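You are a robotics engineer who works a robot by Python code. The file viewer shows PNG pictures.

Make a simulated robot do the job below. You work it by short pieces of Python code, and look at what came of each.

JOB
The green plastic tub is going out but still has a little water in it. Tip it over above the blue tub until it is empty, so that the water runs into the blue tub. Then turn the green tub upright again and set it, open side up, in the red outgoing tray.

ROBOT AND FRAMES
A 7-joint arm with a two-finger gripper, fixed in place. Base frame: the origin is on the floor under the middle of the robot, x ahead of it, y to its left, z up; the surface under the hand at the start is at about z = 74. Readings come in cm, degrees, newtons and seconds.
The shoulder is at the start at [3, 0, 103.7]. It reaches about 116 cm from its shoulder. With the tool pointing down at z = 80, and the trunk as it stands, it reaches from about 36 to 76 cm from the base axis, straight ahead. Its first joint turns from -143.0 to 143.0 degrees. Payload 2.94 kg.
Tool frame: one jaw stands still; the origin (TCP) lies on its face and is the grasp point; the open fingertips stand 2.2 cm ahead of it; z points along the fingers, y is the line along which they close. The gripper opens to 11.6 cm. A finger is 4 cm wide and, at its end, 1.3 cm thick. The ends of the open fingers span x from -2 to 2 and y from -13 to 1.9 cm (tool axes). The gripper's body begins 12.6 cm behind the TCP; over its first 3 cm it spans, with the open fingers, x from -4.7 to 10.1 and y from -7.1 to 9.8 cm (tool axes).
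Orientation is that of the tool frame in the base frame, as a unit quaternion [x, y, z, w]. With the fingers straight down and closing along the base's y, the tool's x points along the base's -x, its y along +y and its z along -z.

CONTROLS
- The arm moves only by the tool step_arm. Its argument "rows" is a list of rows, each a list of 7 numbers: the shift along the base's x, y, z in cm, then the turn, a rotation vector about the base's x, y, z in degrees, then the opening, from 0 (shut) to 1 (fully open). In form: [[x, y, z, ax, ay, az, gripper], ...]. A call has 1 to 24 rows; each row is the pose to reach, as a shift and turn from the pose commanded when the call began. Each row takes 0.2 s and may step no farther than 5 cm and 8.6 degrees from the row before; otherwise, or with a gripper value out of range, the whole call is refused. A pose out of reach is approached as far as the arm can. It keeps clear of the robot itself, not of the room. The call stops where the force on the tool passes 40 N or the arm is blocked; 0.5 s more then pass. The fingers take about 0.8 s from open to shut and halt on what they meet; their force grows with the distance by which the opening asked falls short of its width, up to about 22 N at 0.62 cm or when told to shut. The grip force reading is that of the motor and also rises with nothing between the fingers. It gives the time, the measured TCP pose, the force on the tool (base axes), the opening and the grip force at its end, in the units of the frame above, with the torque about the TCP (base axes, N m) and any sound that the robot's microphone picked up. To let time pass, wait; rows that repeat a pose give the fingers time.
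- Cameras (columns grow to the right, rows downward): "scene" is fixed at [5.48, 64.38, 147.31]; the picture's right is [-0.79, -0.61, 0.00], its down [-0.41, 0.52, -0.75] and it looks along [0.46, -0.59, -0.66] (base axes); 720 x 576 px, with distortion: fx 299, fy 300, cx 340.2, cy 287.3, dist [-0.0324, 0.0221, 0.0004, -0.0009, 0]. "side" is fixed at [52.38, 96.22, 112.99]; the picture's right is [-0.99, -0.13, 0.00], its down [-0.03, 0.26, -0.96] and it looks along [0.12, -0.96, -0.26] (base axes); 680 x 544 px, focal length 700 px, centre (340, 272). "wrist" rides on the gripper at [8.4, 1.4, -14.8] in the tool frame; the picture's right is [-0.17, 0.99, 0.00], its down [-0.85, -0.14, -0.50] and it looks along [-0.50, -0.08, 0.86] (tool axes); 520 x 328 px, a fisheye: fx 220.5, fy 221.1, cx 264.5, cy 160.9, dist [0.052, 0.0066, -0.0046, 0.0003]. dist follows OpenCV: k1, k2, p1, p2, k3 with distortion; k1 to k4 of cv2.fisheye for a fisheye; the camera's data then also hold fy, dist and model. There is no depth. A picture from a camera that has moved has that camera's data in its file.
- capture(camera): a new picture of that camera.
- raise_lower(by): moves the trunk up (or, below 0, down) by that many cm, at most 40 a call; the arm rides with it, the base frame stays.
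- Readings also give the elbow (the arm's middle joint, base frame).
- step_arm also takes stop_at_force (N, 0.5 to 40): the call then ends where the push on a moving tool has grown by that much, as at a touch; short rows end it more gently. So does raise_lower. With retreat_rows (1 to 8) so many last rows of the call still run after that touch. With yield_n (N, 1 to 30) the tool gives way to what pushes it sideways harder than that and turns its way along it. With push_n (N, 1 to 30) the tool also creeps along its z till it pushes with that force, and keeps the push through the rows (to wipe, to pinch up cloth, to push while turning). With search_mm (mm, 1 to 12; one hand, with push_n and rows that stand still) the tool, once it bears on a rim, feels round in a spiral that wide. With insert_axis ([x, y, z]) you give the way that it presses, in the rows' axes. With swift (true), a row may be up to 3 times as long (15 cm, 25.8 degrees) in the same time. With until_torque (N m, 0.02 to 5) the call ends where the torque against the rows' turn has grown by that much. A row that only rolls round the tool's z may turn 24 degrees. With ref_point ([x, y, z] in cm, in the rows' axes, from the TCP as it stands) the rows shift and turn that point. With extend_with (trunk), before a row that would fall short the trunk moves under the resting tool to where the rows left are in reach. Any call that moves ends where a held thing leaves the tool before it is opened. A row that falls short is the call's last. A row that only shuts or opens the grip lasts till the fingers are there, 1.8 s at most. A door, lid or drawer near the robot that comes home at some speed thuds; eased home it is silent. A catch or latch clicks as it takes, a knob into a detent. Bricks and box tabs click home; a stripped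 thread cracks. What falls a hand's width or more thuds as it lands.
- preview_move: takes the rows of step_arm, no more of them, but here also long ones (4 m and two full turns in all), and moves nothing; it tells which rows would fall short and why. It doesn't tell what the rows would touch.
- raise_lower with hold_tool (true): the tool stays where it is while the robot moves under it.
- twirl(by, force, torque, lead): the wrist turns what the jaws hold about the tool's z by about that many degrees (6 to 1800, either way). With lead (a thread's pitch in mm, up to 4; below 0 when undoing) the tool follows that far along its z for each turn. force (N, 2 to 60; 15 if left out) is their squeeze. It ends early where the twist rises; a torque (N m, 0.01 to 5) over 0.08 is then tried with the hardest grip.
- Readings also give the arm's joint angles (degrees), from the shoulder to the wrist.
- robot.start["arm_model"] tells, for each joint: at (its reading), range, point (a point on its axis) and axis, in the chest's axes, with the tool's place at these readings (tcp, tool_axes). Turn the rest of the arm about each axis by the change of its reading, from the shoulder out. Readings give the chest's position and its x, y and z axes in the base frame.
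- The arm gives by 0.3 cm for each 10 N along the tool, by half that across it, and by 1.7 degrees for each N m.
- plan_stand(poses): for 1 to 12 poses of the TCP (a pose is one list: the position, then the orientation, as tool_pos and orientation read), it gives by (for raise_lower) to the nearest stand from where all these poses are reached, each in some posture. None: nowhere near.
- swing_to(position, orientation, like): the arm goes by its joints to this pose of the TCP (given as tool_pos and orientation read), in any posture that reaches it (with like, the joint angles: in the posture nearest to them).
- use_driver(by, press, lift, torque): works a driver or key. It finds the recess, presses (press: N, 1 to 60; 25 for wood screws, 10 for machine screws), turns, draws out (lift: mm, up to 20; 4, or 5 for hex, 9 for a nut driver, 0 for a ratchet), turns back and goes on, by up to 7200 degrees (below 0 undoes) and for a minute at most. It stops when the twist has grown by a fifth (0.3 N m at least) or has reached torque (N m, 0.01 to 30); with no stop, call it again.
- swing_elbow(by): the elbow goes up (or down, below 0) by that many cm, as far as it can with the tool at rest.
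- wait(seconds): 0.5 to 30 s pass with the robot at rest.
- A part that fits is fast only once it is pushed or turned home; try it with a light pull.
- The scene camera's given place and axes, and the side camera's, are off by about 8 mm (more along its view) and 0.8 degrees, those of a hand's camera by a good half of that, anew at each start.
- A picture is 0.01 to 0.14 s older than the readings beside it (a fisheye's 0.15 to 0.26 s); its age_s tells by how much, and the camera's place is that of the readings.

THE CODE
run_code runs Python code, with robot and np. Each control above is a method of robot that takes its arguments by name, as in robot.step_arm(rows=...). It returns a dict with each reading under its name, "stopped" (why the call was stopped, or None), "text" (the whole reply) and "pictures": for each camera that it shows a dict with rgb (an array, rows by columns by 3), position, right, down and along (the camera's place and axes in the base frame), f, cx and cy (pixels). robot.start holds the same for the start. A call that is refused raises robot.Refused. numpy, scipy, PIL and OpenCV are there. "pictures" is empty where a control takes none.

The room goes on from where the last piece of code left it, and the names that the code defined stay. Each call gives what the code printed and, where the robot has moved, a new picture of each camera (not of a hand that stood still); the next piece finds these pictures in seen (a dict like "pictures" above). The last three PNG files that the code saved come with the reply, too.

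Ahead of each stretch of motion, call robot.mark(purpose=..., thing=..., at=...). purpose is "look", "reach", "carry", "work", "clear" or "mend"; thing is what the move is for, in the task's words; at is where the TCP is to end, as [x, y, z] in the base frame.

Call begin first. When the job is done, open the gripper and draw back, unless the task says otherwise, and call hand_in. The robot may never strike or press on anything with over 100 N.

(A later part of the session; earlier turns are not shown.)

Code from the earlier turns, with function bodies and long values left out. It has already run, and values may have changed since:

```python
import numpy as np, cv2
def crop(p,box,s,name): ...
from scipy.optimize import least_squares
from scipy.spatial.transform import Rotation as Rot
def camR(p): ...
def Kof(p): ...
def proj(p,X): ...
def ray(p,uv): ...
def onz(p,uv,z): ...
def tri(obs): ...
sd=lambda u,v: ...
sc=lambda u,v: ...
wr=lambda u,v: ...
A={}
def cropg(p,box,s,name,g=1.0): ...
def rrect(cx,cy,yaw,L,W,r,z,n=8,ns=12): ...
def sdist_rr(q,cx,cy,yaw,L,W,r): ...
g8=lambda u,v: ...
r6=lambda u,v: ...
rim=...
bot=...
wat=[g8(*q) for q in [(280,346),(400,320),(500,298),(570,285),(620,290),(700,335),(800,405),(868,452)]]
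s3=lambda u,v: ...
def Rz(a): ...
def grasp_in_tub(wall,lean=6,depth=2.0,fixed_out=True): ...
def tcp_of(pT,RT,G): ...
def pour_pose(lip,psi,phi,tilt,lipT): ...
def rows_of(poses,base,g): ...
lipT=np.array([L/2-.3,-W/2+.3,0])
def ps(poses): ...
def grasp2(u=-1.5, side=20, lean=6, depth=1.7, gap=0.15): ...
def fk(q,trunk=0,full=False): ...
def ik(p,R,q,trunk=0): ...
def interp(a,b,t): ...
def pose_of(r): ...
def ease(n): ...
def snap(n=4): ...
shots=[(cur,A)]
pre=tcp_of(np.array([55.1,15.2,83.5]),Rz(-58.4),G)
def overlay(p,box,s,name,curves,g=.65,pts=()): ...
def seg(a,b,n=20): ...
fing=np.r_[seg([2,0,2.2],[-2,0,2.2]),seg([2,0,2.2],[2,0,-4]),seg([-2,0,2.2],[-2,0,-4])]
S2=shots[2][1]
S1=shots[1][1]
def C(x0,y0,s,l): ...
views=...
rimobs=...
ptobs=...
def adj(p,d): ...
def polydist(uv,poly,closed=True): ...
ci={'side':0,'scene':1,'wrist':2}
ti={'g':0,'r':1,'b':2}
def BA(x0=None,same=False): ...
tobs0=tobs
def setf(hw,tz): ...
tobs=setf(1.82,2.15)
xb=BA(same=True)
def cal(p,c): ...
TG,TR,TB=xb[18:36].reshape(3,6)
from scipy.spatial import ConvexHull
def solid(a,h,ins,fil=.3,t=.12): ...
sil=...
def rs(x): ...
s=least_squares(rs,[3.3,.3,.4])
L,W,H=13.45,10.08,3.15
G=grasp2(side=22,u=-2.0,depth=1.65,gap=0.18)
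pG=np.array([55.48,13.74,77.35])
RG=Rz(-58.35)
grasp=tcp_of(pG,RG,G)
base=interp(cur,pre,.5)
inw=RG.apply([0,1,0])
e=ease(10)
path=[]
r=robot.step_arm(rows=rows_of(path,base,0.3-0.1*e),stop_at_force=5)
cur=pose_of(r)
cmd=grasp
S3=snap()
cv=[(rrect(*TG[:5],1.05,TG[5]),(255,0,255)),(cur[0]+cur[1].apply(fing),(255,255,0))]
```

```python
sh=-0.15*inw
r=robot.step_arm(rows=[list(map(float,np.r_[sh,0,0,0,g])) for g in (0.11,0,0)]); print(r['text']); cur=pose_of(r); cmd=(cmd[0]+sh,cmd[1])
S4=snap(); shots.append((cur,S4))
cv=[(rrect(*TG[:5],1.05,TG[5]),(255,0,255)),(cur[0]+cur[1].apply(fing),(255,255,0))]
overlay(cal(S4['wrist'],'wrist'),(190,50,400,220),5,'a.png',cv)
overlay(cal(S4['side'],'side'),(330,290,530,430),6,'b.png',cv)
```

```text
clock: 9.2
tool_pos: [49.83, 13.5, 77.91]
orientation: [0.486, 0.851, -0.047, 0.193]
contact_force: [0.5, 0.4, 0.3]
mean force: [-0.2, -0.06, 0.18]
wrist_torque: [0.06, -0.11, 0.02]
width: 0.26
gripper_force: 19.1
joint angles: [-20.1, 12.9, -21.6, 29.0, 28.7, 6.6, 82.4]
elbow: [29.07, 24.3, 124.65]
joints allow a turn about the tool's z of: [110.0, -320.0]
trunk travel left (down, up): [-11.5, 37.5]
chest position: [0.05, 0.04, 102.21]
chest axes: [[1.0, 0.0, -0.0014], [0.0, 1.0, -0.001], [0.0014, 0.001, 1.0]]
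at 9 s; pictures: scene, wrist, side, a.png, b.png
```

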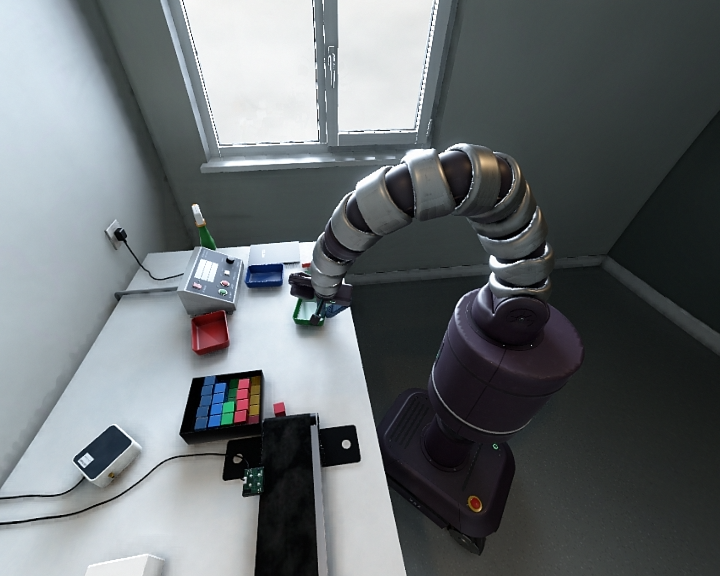

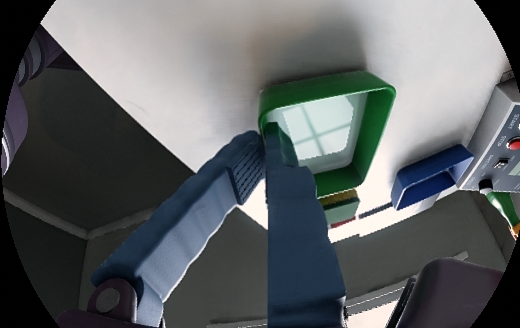

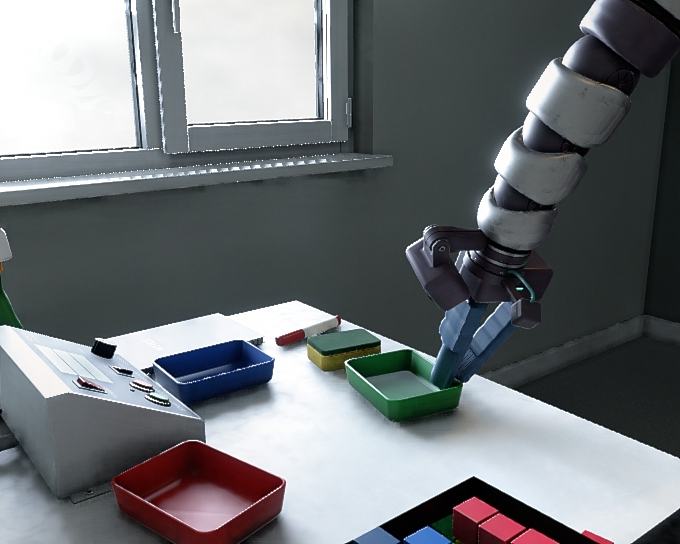

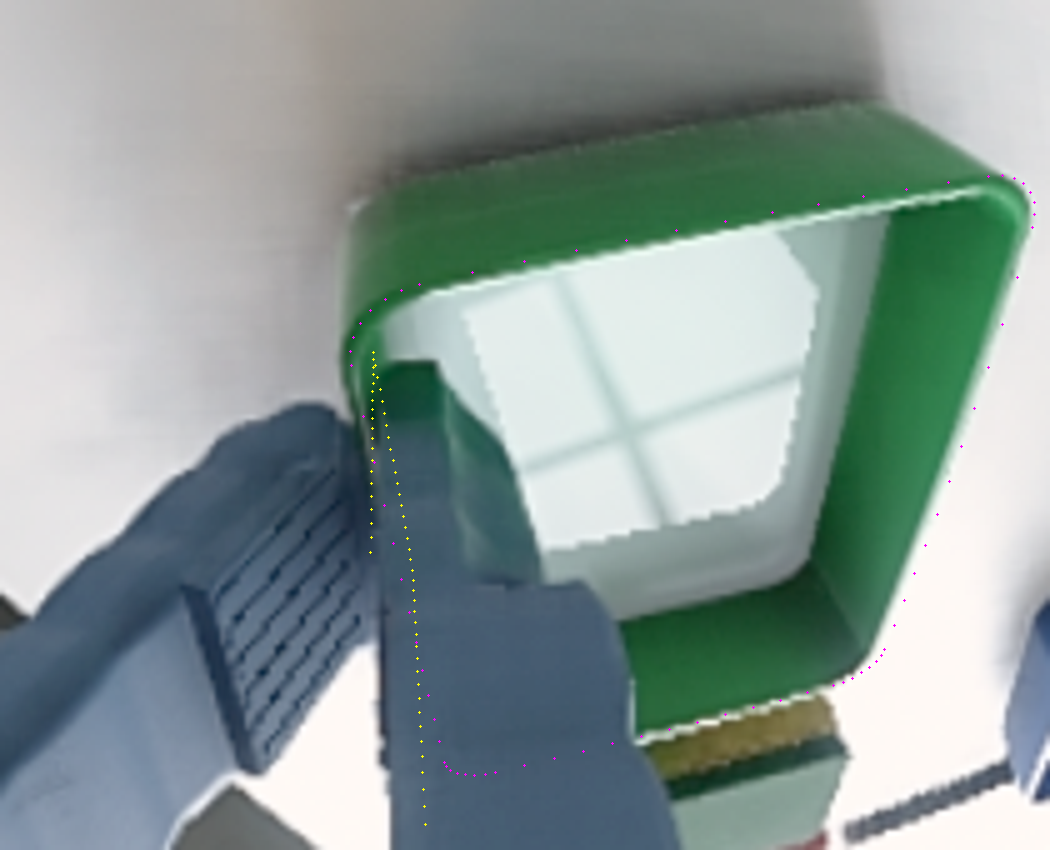

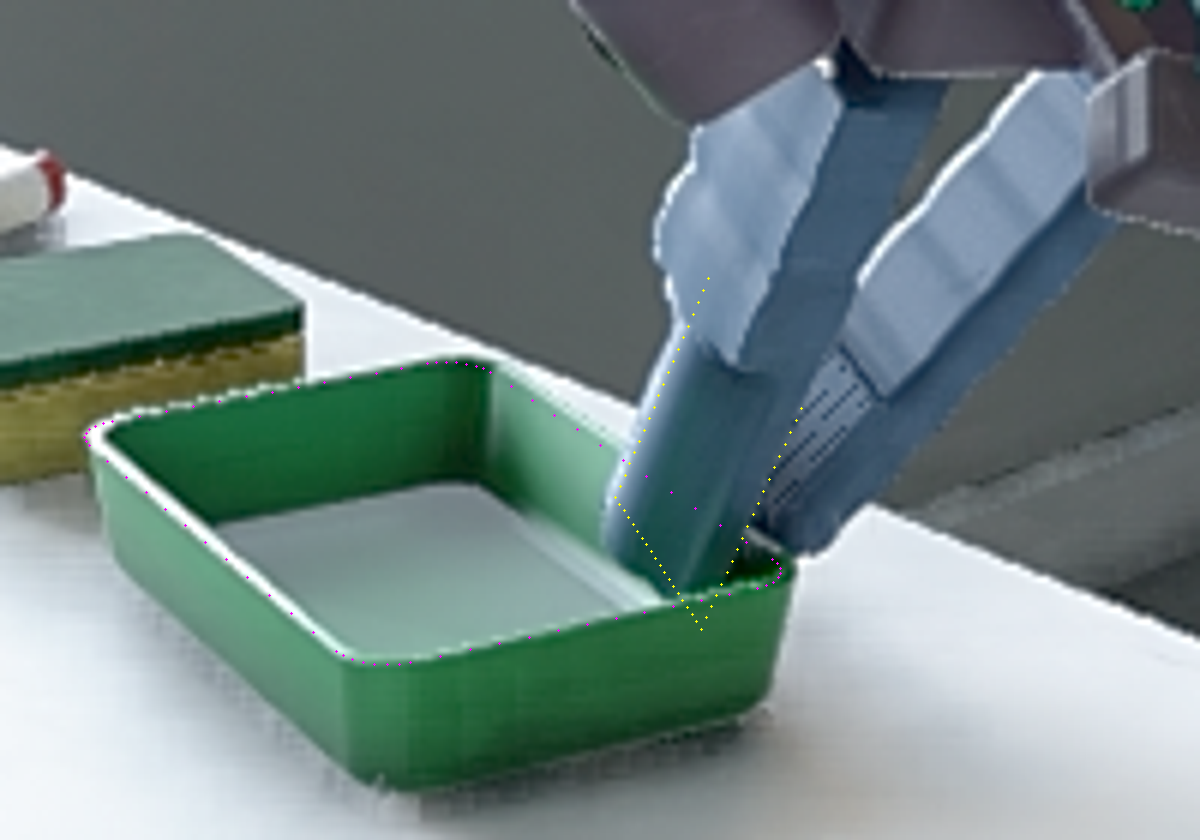

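```python
robot.mark(purpose='carry',thing='green plastic tub',at=[74.8,21.0,83.5])
up=(cmd[0]+np.array([1.0,0.8,5.0]),cmd[1])
r=robot.step_arm(rows=rows_of([interp(cmd,up,t) for t in ease(9)],cmd,0)); print(r['text']); cur=pose_of(r); cmd=up
S5=snap(); shots.append((cur,S5))
def tub_of(tcp,G):
    RT=tcp[1]*G[1].inv(); return tcp[0]-RT.apply(G[0]),RT
rimT=rrect(0,0,0,L,W,1.05,0)
pT,RT=tub_of(cur,G)
cv=[(pT+RT.apply(rimT),(255,0,255)),(cur[0]+cur[1].apply(fing),(255,255,0))]
overlay(cal(S5['wrist'],'wrist'),(190,50,400,220),5,'a.png',cv)
overlay(cal(S5['side'],'side'),(320,260,520,420),6,'b.png',cv)
```

```text
clock: 11.5
tool_pos: [50.84, 14.34, 82.8]
orientation: [0.487, 0.851, -0.049, 0.19]
contact_force: [-0.4, 0.0, -0.7]
wrist_torque: [0.0, 0.0, 0.02]
width: 0.31
gripper_force: 19.2
joint angles: [-18.5, 11.1, -22.1, 27.8, 27.1, 9.8, 81.9]
elbow: [28.09, 23.71, 128.17]
joints allow a turn about the tool's z of: [100.0, -310.0]
trunk travel left (down, up): [-11.5, 37.5]
chest position: [0.06, 0.03, 102.21]
chest axes: [[1.0, 0.0, -0.0015], [0.0, 1.0, -0.001], [0.0015, 0.001, 1.0]]
at 11 s; pictures: scene, wrist, side, a.png, b.png
```

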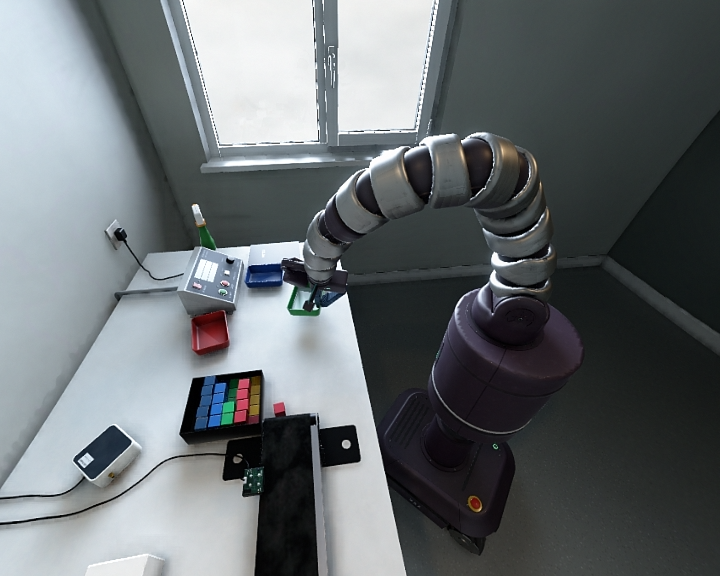

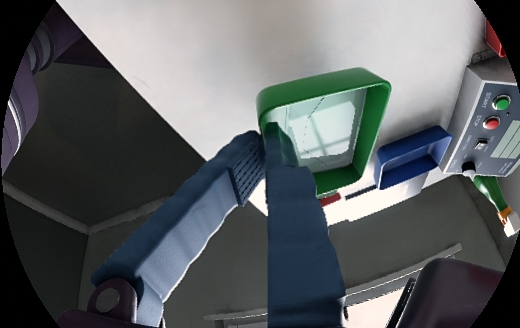

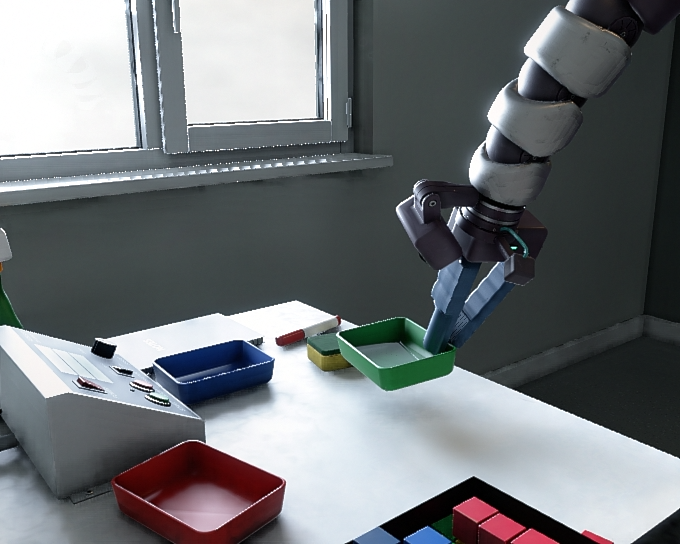

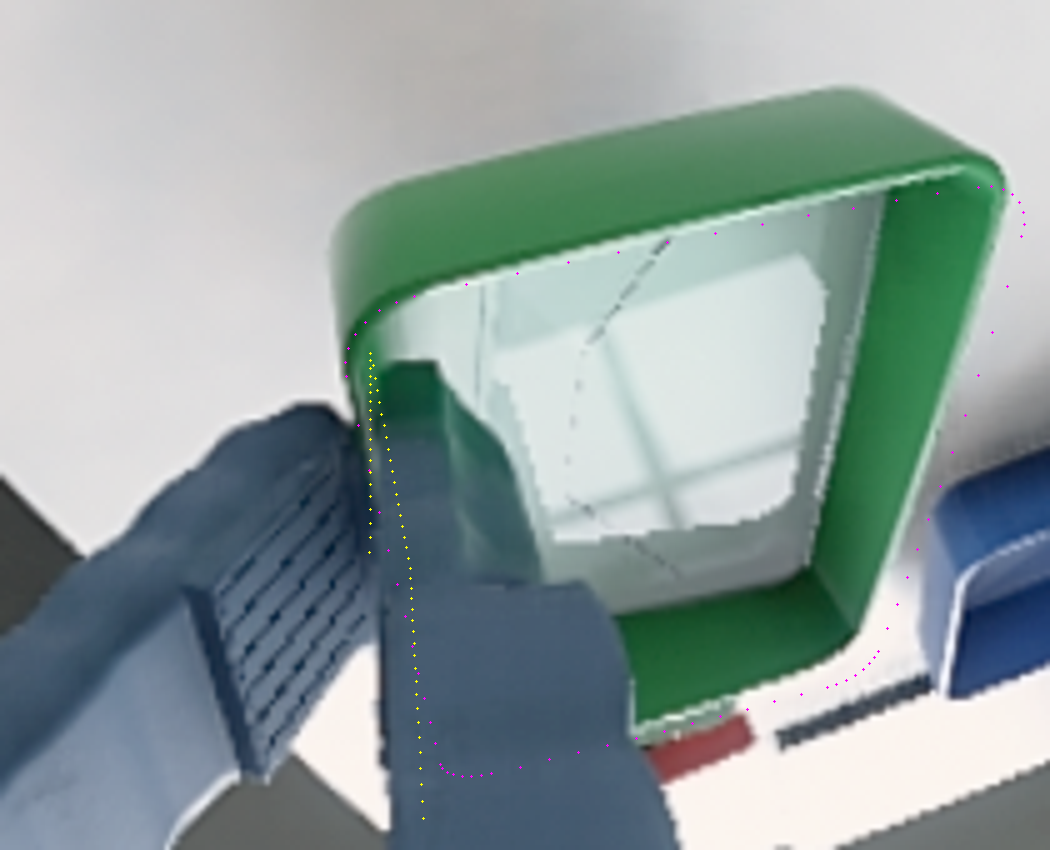

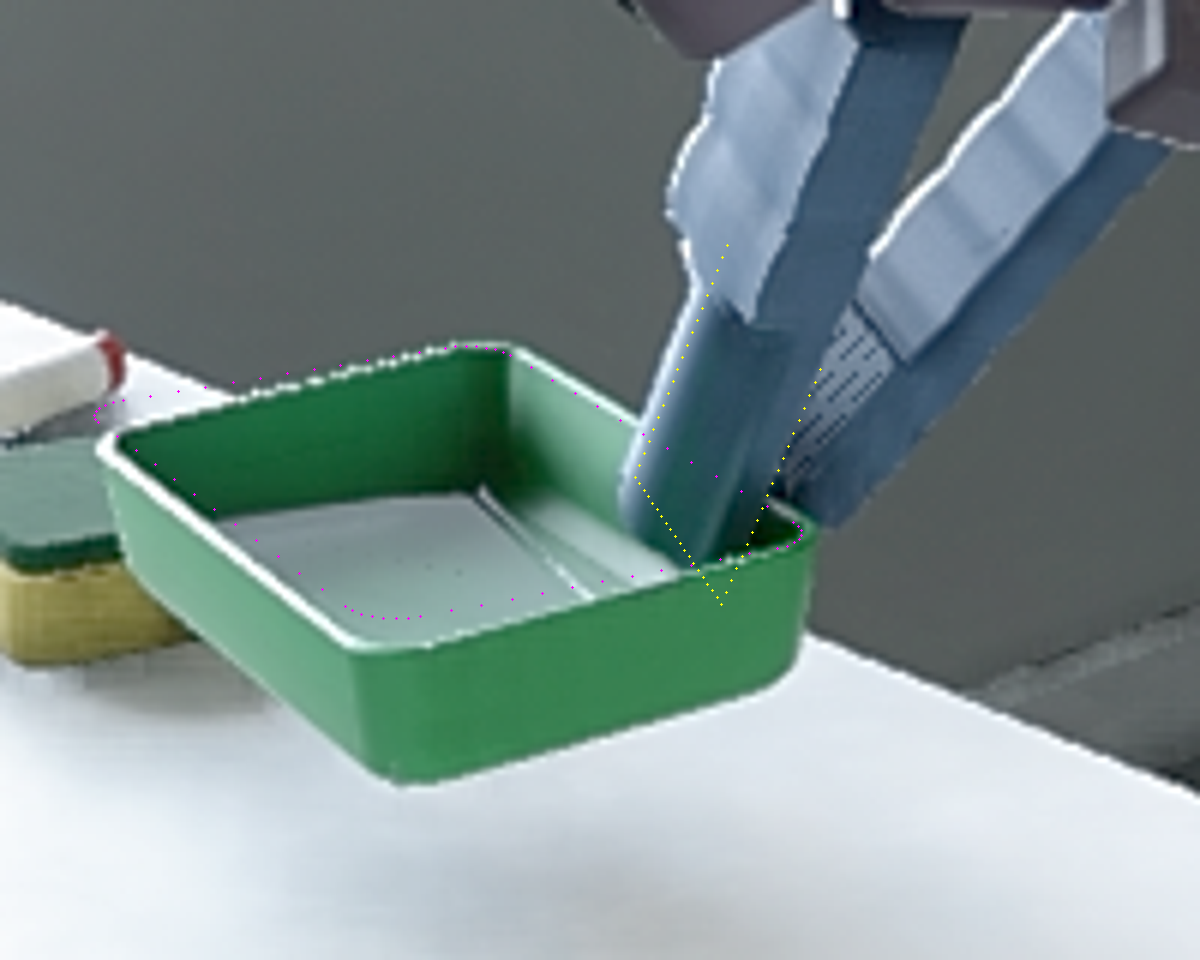

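```python
def fit_pose(obs,p0,R0_):
    def f(x):
        X=p0+x[:3]+(Rot.from_rotvec(np.radians(x[3:]))*R0_).apply(rimT)
        return np.concatenate([polydist(uv,proj(p,X)) for p,uv in obs])
    s=least_squares(f,np.zeros(6),loss='soft_l1'); R=Rot.from_rotvec(np.radians(s.x[3:]))*R0_
    print('pos',p0+s.x[:3],'yaw,pitch,roll',R.as_euler('ZYX',degrees=True),'rms',np.sqrt(np.mean(s.fun**2)).round(2))
    return p0+s.x[:3],R
w5=C(190,50,5,[(348,362),(360,328),(400,299),(500,271),(650,238),(800,203),(920,173),(965,163),(997,178),(1000,210),(970,320),(935,430),(895,540),(858,632),(830,660),(750,691),(650,723)])
s5=C(320,260,6,[(102,450),(125,428),(200,408),(320,378),(420,355),(480,344),(520,352),(600,405),(635,430),(812,524),(790,545),(700,570),(550,610),(430,644),(380,648),(340,636),(250,568),(160,498)])
ow=(cal(S5['wrist'],'wrist'),w5); os_=(cal(S5['side'],'side'),s5)
fit_pose([ow],pT,RT); fit_pose([os_],pT,RT)
p5,R5=fit_pose([ow,os_],pT,RT)
G5=(R5.inv().apply(cur[0]-p5),R5.inv()*cur[1]); print(G5[0],G[0])
# water left vs tilt for a corner pour
gx,gy,gz=np.meshgrid(np.arange(-7,7,.05),np.arange(-5.2,5.2,.05),np.arange(-2.95,0,.05),indexing='ij')
Q=np.c_[gx.ravel(),gy.ravel(),gz.ravel()]; Q=Q[sdist_rr(Q,0,0,0,L,W,1.05)<-.12+Q[:,2]*.12]
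for t in range(10,95,5):
    _,R=pour_pose([0,0,0],0,-32,t,lipT); u=R.inv().apply([0,0,1]); print(t,round(((Q@u)<(rimT@u).min()).sum()*.05**3,1),end='; ')
```

```text
pos [56.38 14.53 82.18] yaw,pitch,roll [-59.17   0.36  -4.52] rms 0.32
pos [56.37 15.41 82.43] yaw,pitch,roll [-58.72   0.43  -4.42] rms 0.41
pos [56.46 14.51 82.09] yaw,pitch,roll [-58.93   0.2   -4.35] rms 0.49
[-2.76 -4.94  0.32] [-2.82 -4.9   0.41]
10 186.7; 15 110.4; 20 66.9; 25 42.3; 30 27.5; 35 18.4; 40 12.5; 45 8.6; 50 5.9; 55 3.9; 60 2.5; 65 1.5; 70 0.7; 75 0.2; 80 0.0; 85 0.0; 90 0.0;
at 11 s; pictures: none, as the robot has not moved
```

```python
from scipy.spatial import cKDTree
from scipy.interpolate import PchipInterpolator as PI
pc=np.array([76.43,29.14,77.7]); ua=np.array([.708,-.706,0]); va=np.array([.706,.708,0.53])
obst={'panel':np.array([pc+ua*a+va*b for a in np.arange(0,23,.4) for b in np.arange(-.3,13.3,.4)]),
'btn':np.array([np.array(c)+1.4*k*(np.cos(a)*ua+np.sin(a)*va*.88) for c in [(81.07,29.13,80.2),(84.13,26.04,80.2),(88,22.1,80.3),(92.8,16.74,81.4)] for k in (0,.5,1) for a in np.arange(0,6.3,.3)]),
'blue':rrect(*TB[:5],1.05,TB[5],ns=40),
'sponge':np.array([Rz(40).apply([a,b,0])+[64.2,1.3,77.3] for a in np.arange(-5,5.1,.4) for b in np.arange(-3.6,3.7,.4)]),
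'table':np.array([[x,y,75.5] for x in np.arange(55,95,.7) for y in np.arange(-25,5,.7)])}
trees={k:cKDTree(v) for k,v in obst.items()}
shell=np.r_[np.concatenate([rrect(0,0,0,L+.3+z*.22,W+.3+z*.22,1.1,z,ns=25) for z in np.linspace(-H,0,6)]),np.array([[x,y,-H] for x in np.arange(-6,6.1,.5) for y in np.arange(-4.5,4.6,.5)])]
hand=np.array([[x,y,z] for x in np.linspace(-4.7,4.7,5) for y in np.linspace(-8,12,9) for z in np.linspace(-12.6,-21,5)]+[[x,-1.5+z*.45,z] for x in(-2.3,2.3) for z in np.linspace(-13,2,15)]+[[5.5*np.cos(a),5.5*np.sin(a),z] for a in np.arange(0,6.3,.4) for z in(-24,-28,-32)])
def clear(tubposes,G):
    out={}
    for i,(p,R) in enumerate(tubposes):
        t=tcp_of(p,R,G)
        for nm,X in (('tub',p+R.apply(shell)),('hand',t[0]+t[1].apply(hand))):
            for k,tr in trees.items():
                d=tr.query(X)[0].min()
                if d<out.get((nm,k),(99,))[0]: out[(nm,k)]=(round(float(d),1),i)
    return out
lipT=np.array([L/2-.22,-W/2+.42,0])
LIP=np.array([79.8,12.6]); PSI,PHI=-55,-33
zl=PI([0,12,30,60,85,100,112],[82.6,82.2,81.6,80.7,80.5,81.1,82.2])
def ppose(t): return pour_pose([*LIP,float(zl(t))],PSI,PHI,t,lipT)
t0=tub_of(cmd,G5); t1=ppose(14)
carry=[]
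for s_ in ease(16):
    p,R=interp(t0,t1,s_); carry.append((p+[0,0,.9*np.sin(np.pi*s_)],R))
print(clear(carry,G5))
tl=np.linspace(14,112,15); pour=[ppose(t) for t in tl]; print(clear(pour,G5))
allp=[tcp_of(*t,G5) for t in carry[3::4]+pour[1:]]
print(robot.preview_move(rows=rows_of(allp,cmd,0))['text'])
q=np.array(r['joint angles'])
for p,R in allp:
    q,e=ik(p,R,q,-10); print(p,q.round(),round(e,2))
```

```text
{('tub', 'panel'): (2.2, 15), ('tub', 'btn'): (1.6, 15), ('tub', 'blue'): (2.3, 12), ('tub', 'sponge'): (3.5, 6), ('tub', 'table'): (4.4, 0), ('hand', 'panel'): (8.5, 15), ('hand', 'btn'): (10.0, 15), ('hand', 'blue'): (5.6, 15), ('hand', 'sponge'): (9.4, 7), ('hand', 'table'): (10.0, 0)}
{('tub', 'panel'): (2.2, 0), ('tub', 'btn'): (1.6, 0), ('tub', 'blue'): (2.3, 0), ('tub', 'sponge'): (13.6, 12), ('tub', 'table'): (9.5, 10), ('hand', 'panel'): (8.5, 0), ('hand', 'btn'): (10.0, 0), ('hand', 'blue'): (5.6, 0), ('hand', 'sponge'): (2.1, 14), ('hand', 'table'): (3.1, 14)}
every row is in reach
[54.14 15.08 83.39] [-14.  12. -22.  26.  25.  10.  82.] 0.0
[62.46 16.98 84.44] [ -5.  14. -19.  21.  18.  12.  82.] 0.0
[70.78 18.9  84.47] [ -0.  18. -16.  15.  10.  15.  82.] 0.0
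[74.23 19.7  84.29] [ -0.  20. -14.  13.   7.  16.  82.] 0.0
[74.24 19.39 84.92] [  1.  19. -12.  14.  18.  14.  72.] 0.0
[74.26 18.97 85.52] [  2.  19. -10.  15.  28.  14.  60.] 0.0
[74.28 18.45 86.06] [ 2. 19. -7. 16. 38. 14. 49.] 0.0
[74.3  17.84 86.51] [ 2. 19. -4. 16. 47. 14. 38.] 0.0
[74.32 17.15 86.9 ] [ 3. 19. -2. 17. 53. 15. 30.] 0.0
[74.35 16.39 87.25] [ 4. 20.  1. 17. 58. 17. 24.] 0.0
[74.38 15.57 87.58] [ 6. 21.  2. 16. 63. 19. 19.] 0.0
[74.41 14.71 87.84] [ 7. 22.  4. 16. 66. 21. 16.] 0.0
[74.44 13.81 88.  ] [ 9. 23.  5. 15. 70. 23. 15.] 0.0
[74.47 12.89 88.09] [10. 25.  5. 14. 73. 26. 14.] 0.0
[74.5  11.96 88.22] [12. 27.  5. 13. 77. 28. 15.] 0.0
[74.54 11.04 88.46] [13. 29.  6. 12. 81. 30. 16.] 0.0
[74.57 10.14 88.73] [14. 30.  5. 10. 86. 32. 18.] 0.0
[74.6   9.27 89.12] [16. 32.  5.  9. 92. 34. 21.] 0.0
at 11 s; pictures: scene, wrist, side
```

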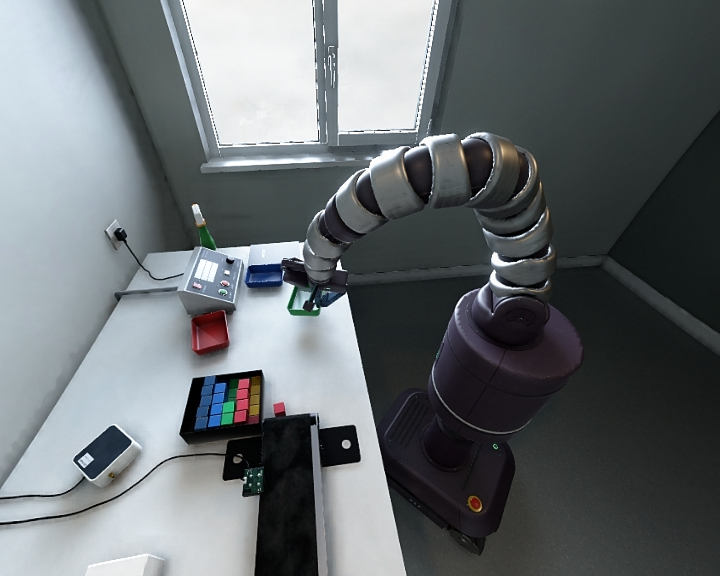

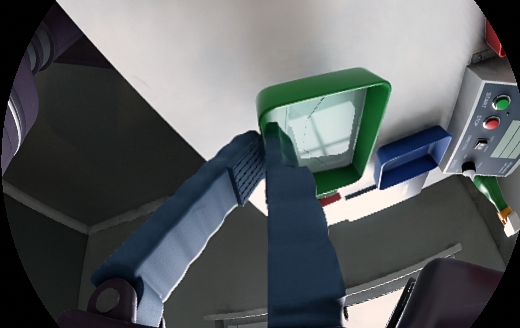

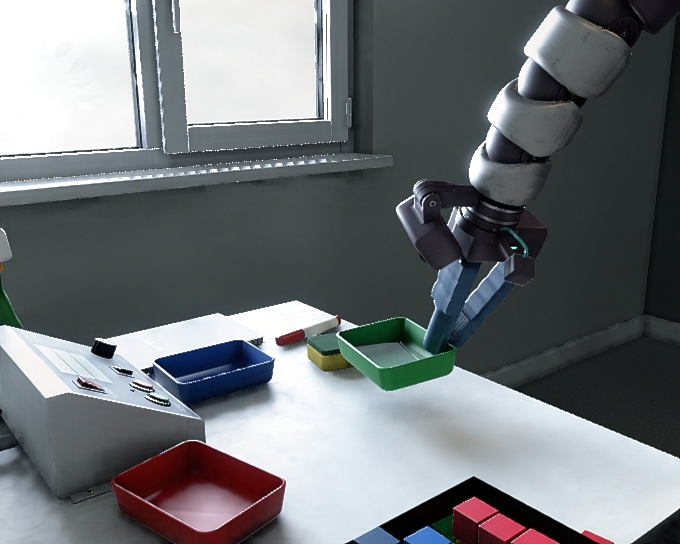

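```python
LIP=np.array([79.8,12.5]); PSI,PHI=-55,-32
zl=PI([0,14,30,60,85,100,112],[82.9,82.6,81.6,80.6,80.5,81.4,82.7])
t1=ppose(14); carry=[]
for s_ in ease(16):
    p,_=interp(t0,t1,s_); _,R=interp(t0,t1,s_**1.3); carry.append((p+[0,0,.8*np.sin(np.pi*s_)],R))
print(clear(carry,G5))
path=[tcp_of(*t,G5) for t in carry]
robot.mark(purpose='carry',thing='green plastic tub',at=list(map(float,path[-1][0])))
r=robot.step_arm(rows=rows_of(path,cmd,0)); print(r['text']); cur=pose_of(r); cmd=path[-1]; print(cmd[0],np.degrees((cur[1]*cmd[1].inv()).as_rotvec()))
def show(Sx,Gx,sidebox=(80,240,340,430),wbox=(170,50,430,260),scbox=(200,220,340,320)):
    pT,RT=tub_of(cur,Gx); lip=pT+RT.apply(lipT)
    cv=[(pT+RT.apply(rimT),(255,0,255)),(rrect(*TB[:5],1.05,TB[5]),(255,255,0)),(rrect(*TR[:5],1.05,TR[5]),(0,255,255))]
    overlay(cal(Sx['wrist'],'wrist'),wbox,5,'a.png',cv)
    overlay(cal(Sx['side'],'side'),sidebox,5,'b.png',cv)
    overlay(cal(Sx['scene'],'scene'),scbox,8,'c.png',cv)
S6=snap(); shots.append((cur,S6)); show(S6,G5)
```

```text
{('tub', 'panel'): (2.7, 15), ('tub', 'btn'): (2.0, 15), ('tub', 'blue'): (2.8, 12), ('tub', 'sponge'): (3.6, 6), ('tub', 'table'): (4.4, 0), ('hand', 'panel'): (8.9, 15), ('hand', 'btn'): (10.2, 15), ('hand', 'blue'): (6.1, 15), ('hand', 'sponge'): (9.6, 7), ('hand', 'table'): (10.0, 0)}
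clock: 15.2
tool_pos: [74.23, 19.58, 84.74]
orientation: [0.485, 0.857, 0.093, 0.148]
contact_force: [0.3, 0.7, -1.1]
wrist_torque: [-0.01, 0.06, 0.0]
width: 0.31
gripper_force: 19.4
joint angles: [8.7, 20.0, -19.7, 11.3, 12.5, 17.0, 82.5]
elbow: [44.27, 12.55, 123.57]
joints allow a turn about the tool's z of: [90.0, -260.0]
trunk travel left (down, up): [-11.5, 37.5]
chest position: [0.31, 0.02, 102.2]
chest axes: [[1.0, -0.0001, -0.0023], [0.0001, 1.0, -0.0007], [0.0023, 0.0007, 1.0]]
[74.24 19.6  84.78] [ 0.05 -0.21 -0.06]
at 16 s; pictures: scene, wrist, side, a.png, b.png, c.png
```

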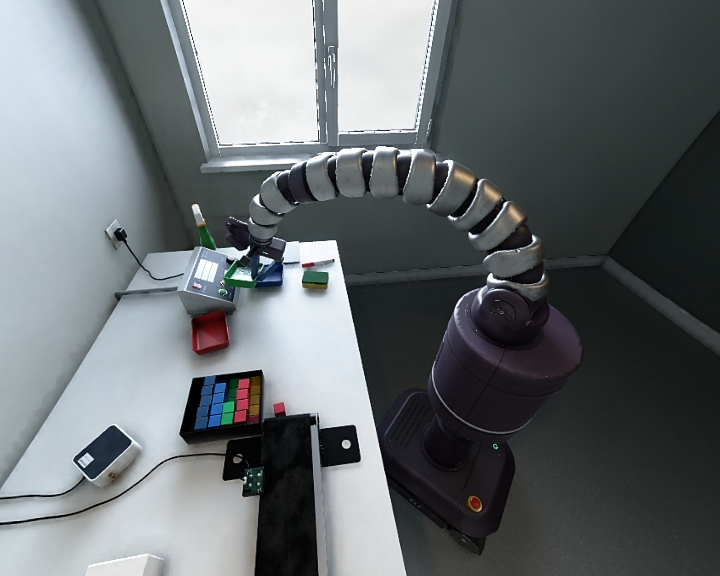

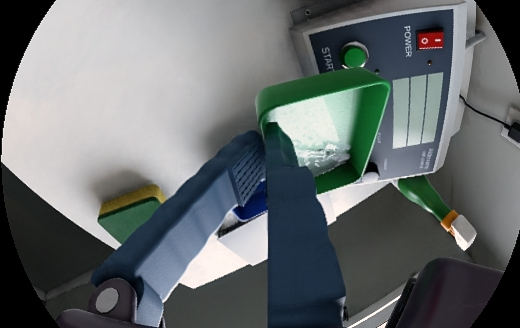

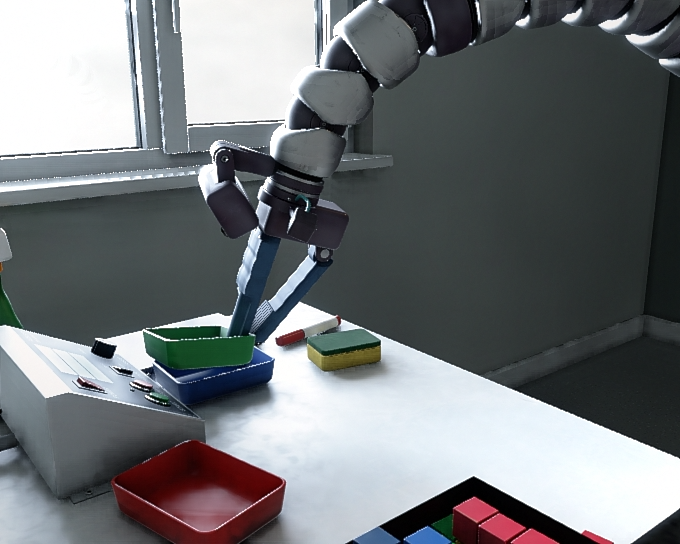

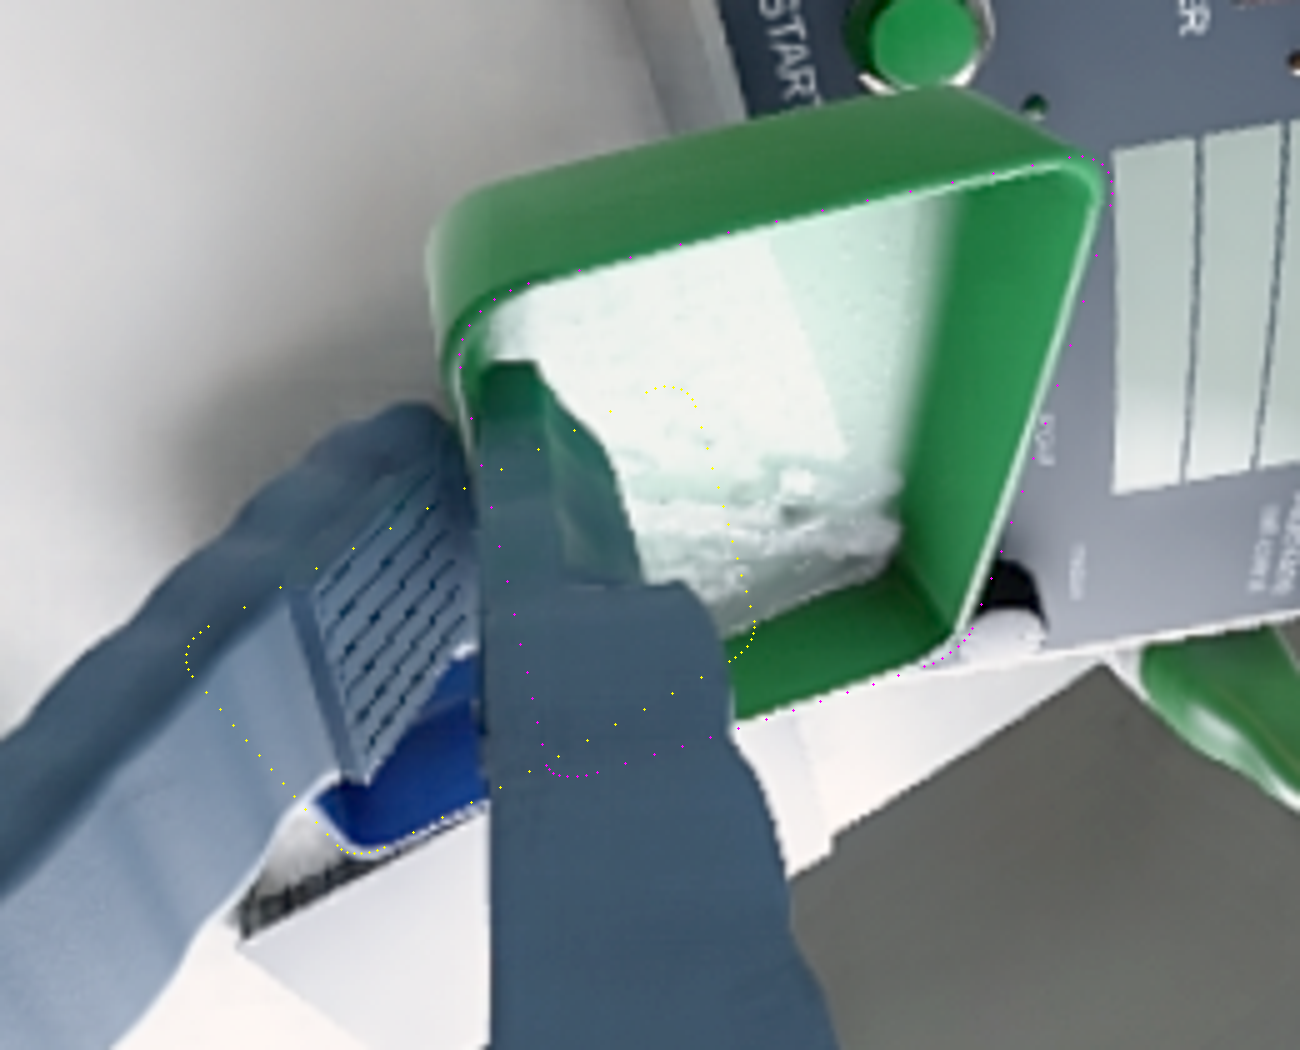

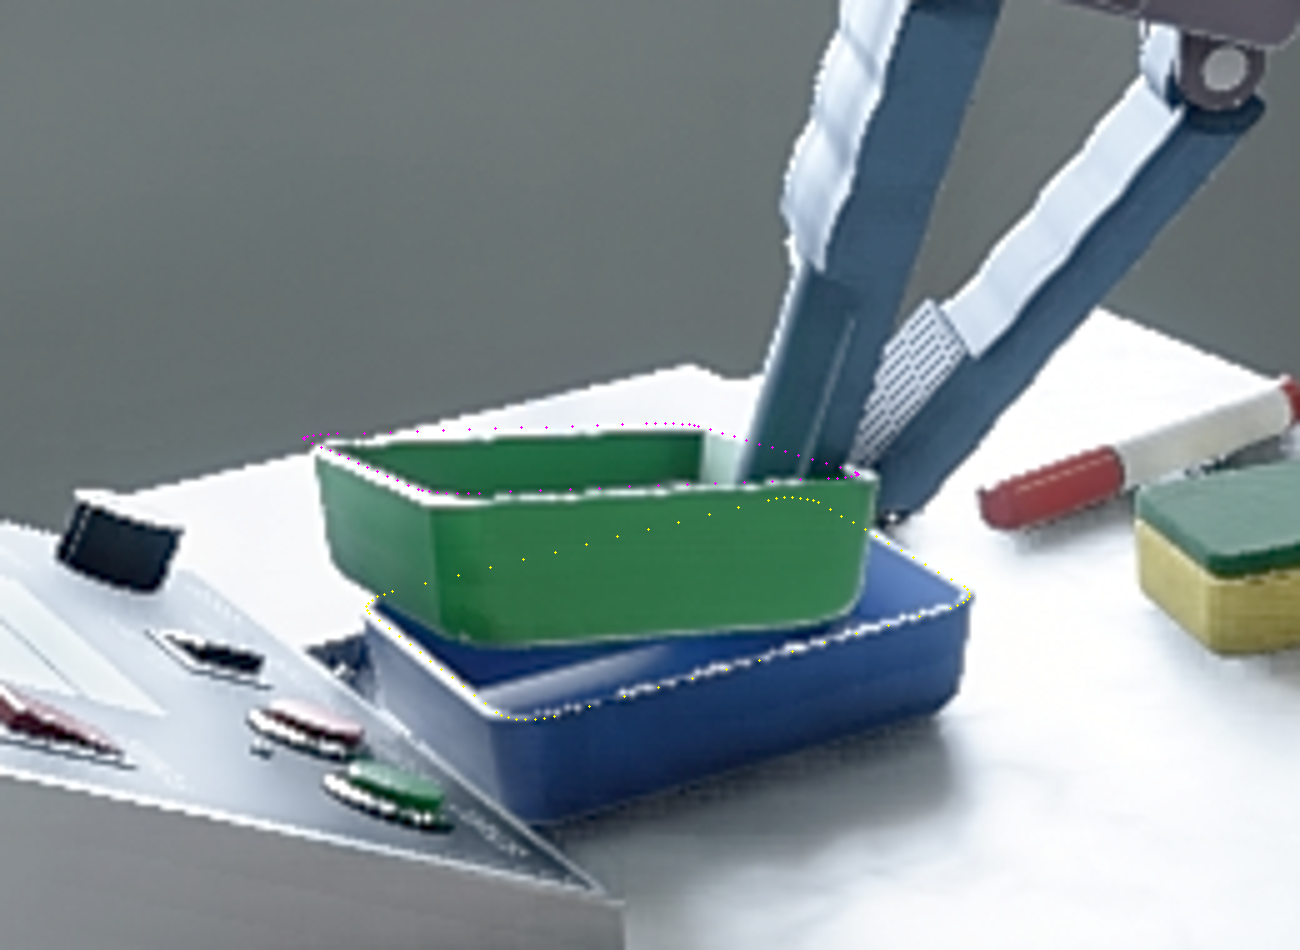

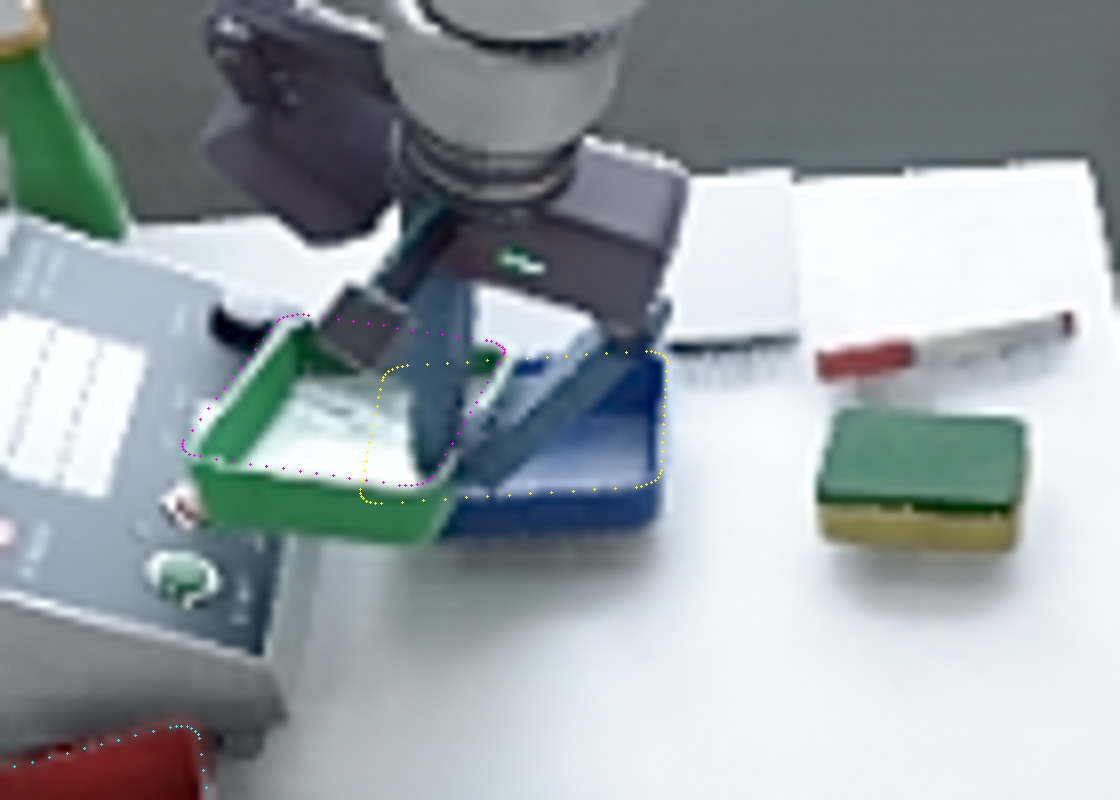

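```python
LIP0=LIP.copy()
def ppose(t):
    k=np.clip((t-14)/12,0,1); return pour_pose([LIP0[0]+.3*k,LIP0[1]+.3*k,float(zl(t))+.2*k],PSI,PHI,t,lipT)
w=np.r_[1,2,2.2,2,np.full(9,1.8),2,2.3,2.6,3,3.4,3.8,4,4,4,3.2,1.8]; tl=14+np.cumsum(w); print(len(tl),tl)
path=[tcp_of(*ppose(t),G5) for t in tl]
robot.mark(purpose='work',thing='green plastic tub: pour its water into the blue tub',at=list(map(float,tcp_of(*ppose(110),G5)[0])))
r=robot.step_arm(rows=rows_of(path,cmd,0)); print(r['text']); cur=pose_of(r); cmd=path[-1]; print(cmd[0],np.degrees((cur[1]*cmd[1].inv()).as_rotvec()))
S7=snap(1); shots.append((cur,S7)); show(S7,G5)
```

```text
24 [15.  17.  19.2 21.2 23.  24.8 26.6 28.4 30.2 32.  33.8 35.6 37.4 39.4
 41.7 44.3 47.3 50.7 54.5 58.5 62.5 66.5 69.7 71.5]
clock: 21.6
tool_pos: [74.76, 14.46, 88.24]
orientation: [0.499, 0.712, 0.479, -0.124]
contact_force: [0.5, -0.5, -1.2]
wrist_torque: [-0.03, 0.04, 0.01]
width: 0.31
gripper_force: 18.8
joint angles: [3.0, 22.4, 7.4, 14.7, 61.3, 22.1, 19.5]
elbow: [47.92, -9.58, 118.48]
joints allow a turn about the tool's z of: [150.0, -190.0]
trunk travel left (down, up): [-11.5, 37.5]
chest position: [0.23, -0.09, 102.13]
chest axes: [[1.0, 0.0, -0.0024], [0.0, 1.0, 0.0002], [0.0024, -0.0002, 1.0]]
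[74.81 14.66 88.13] [-0.26 -0.01 -0.16]
at 22 s; pictures: scene, wrist, side, a.png, b.png, c.png
```

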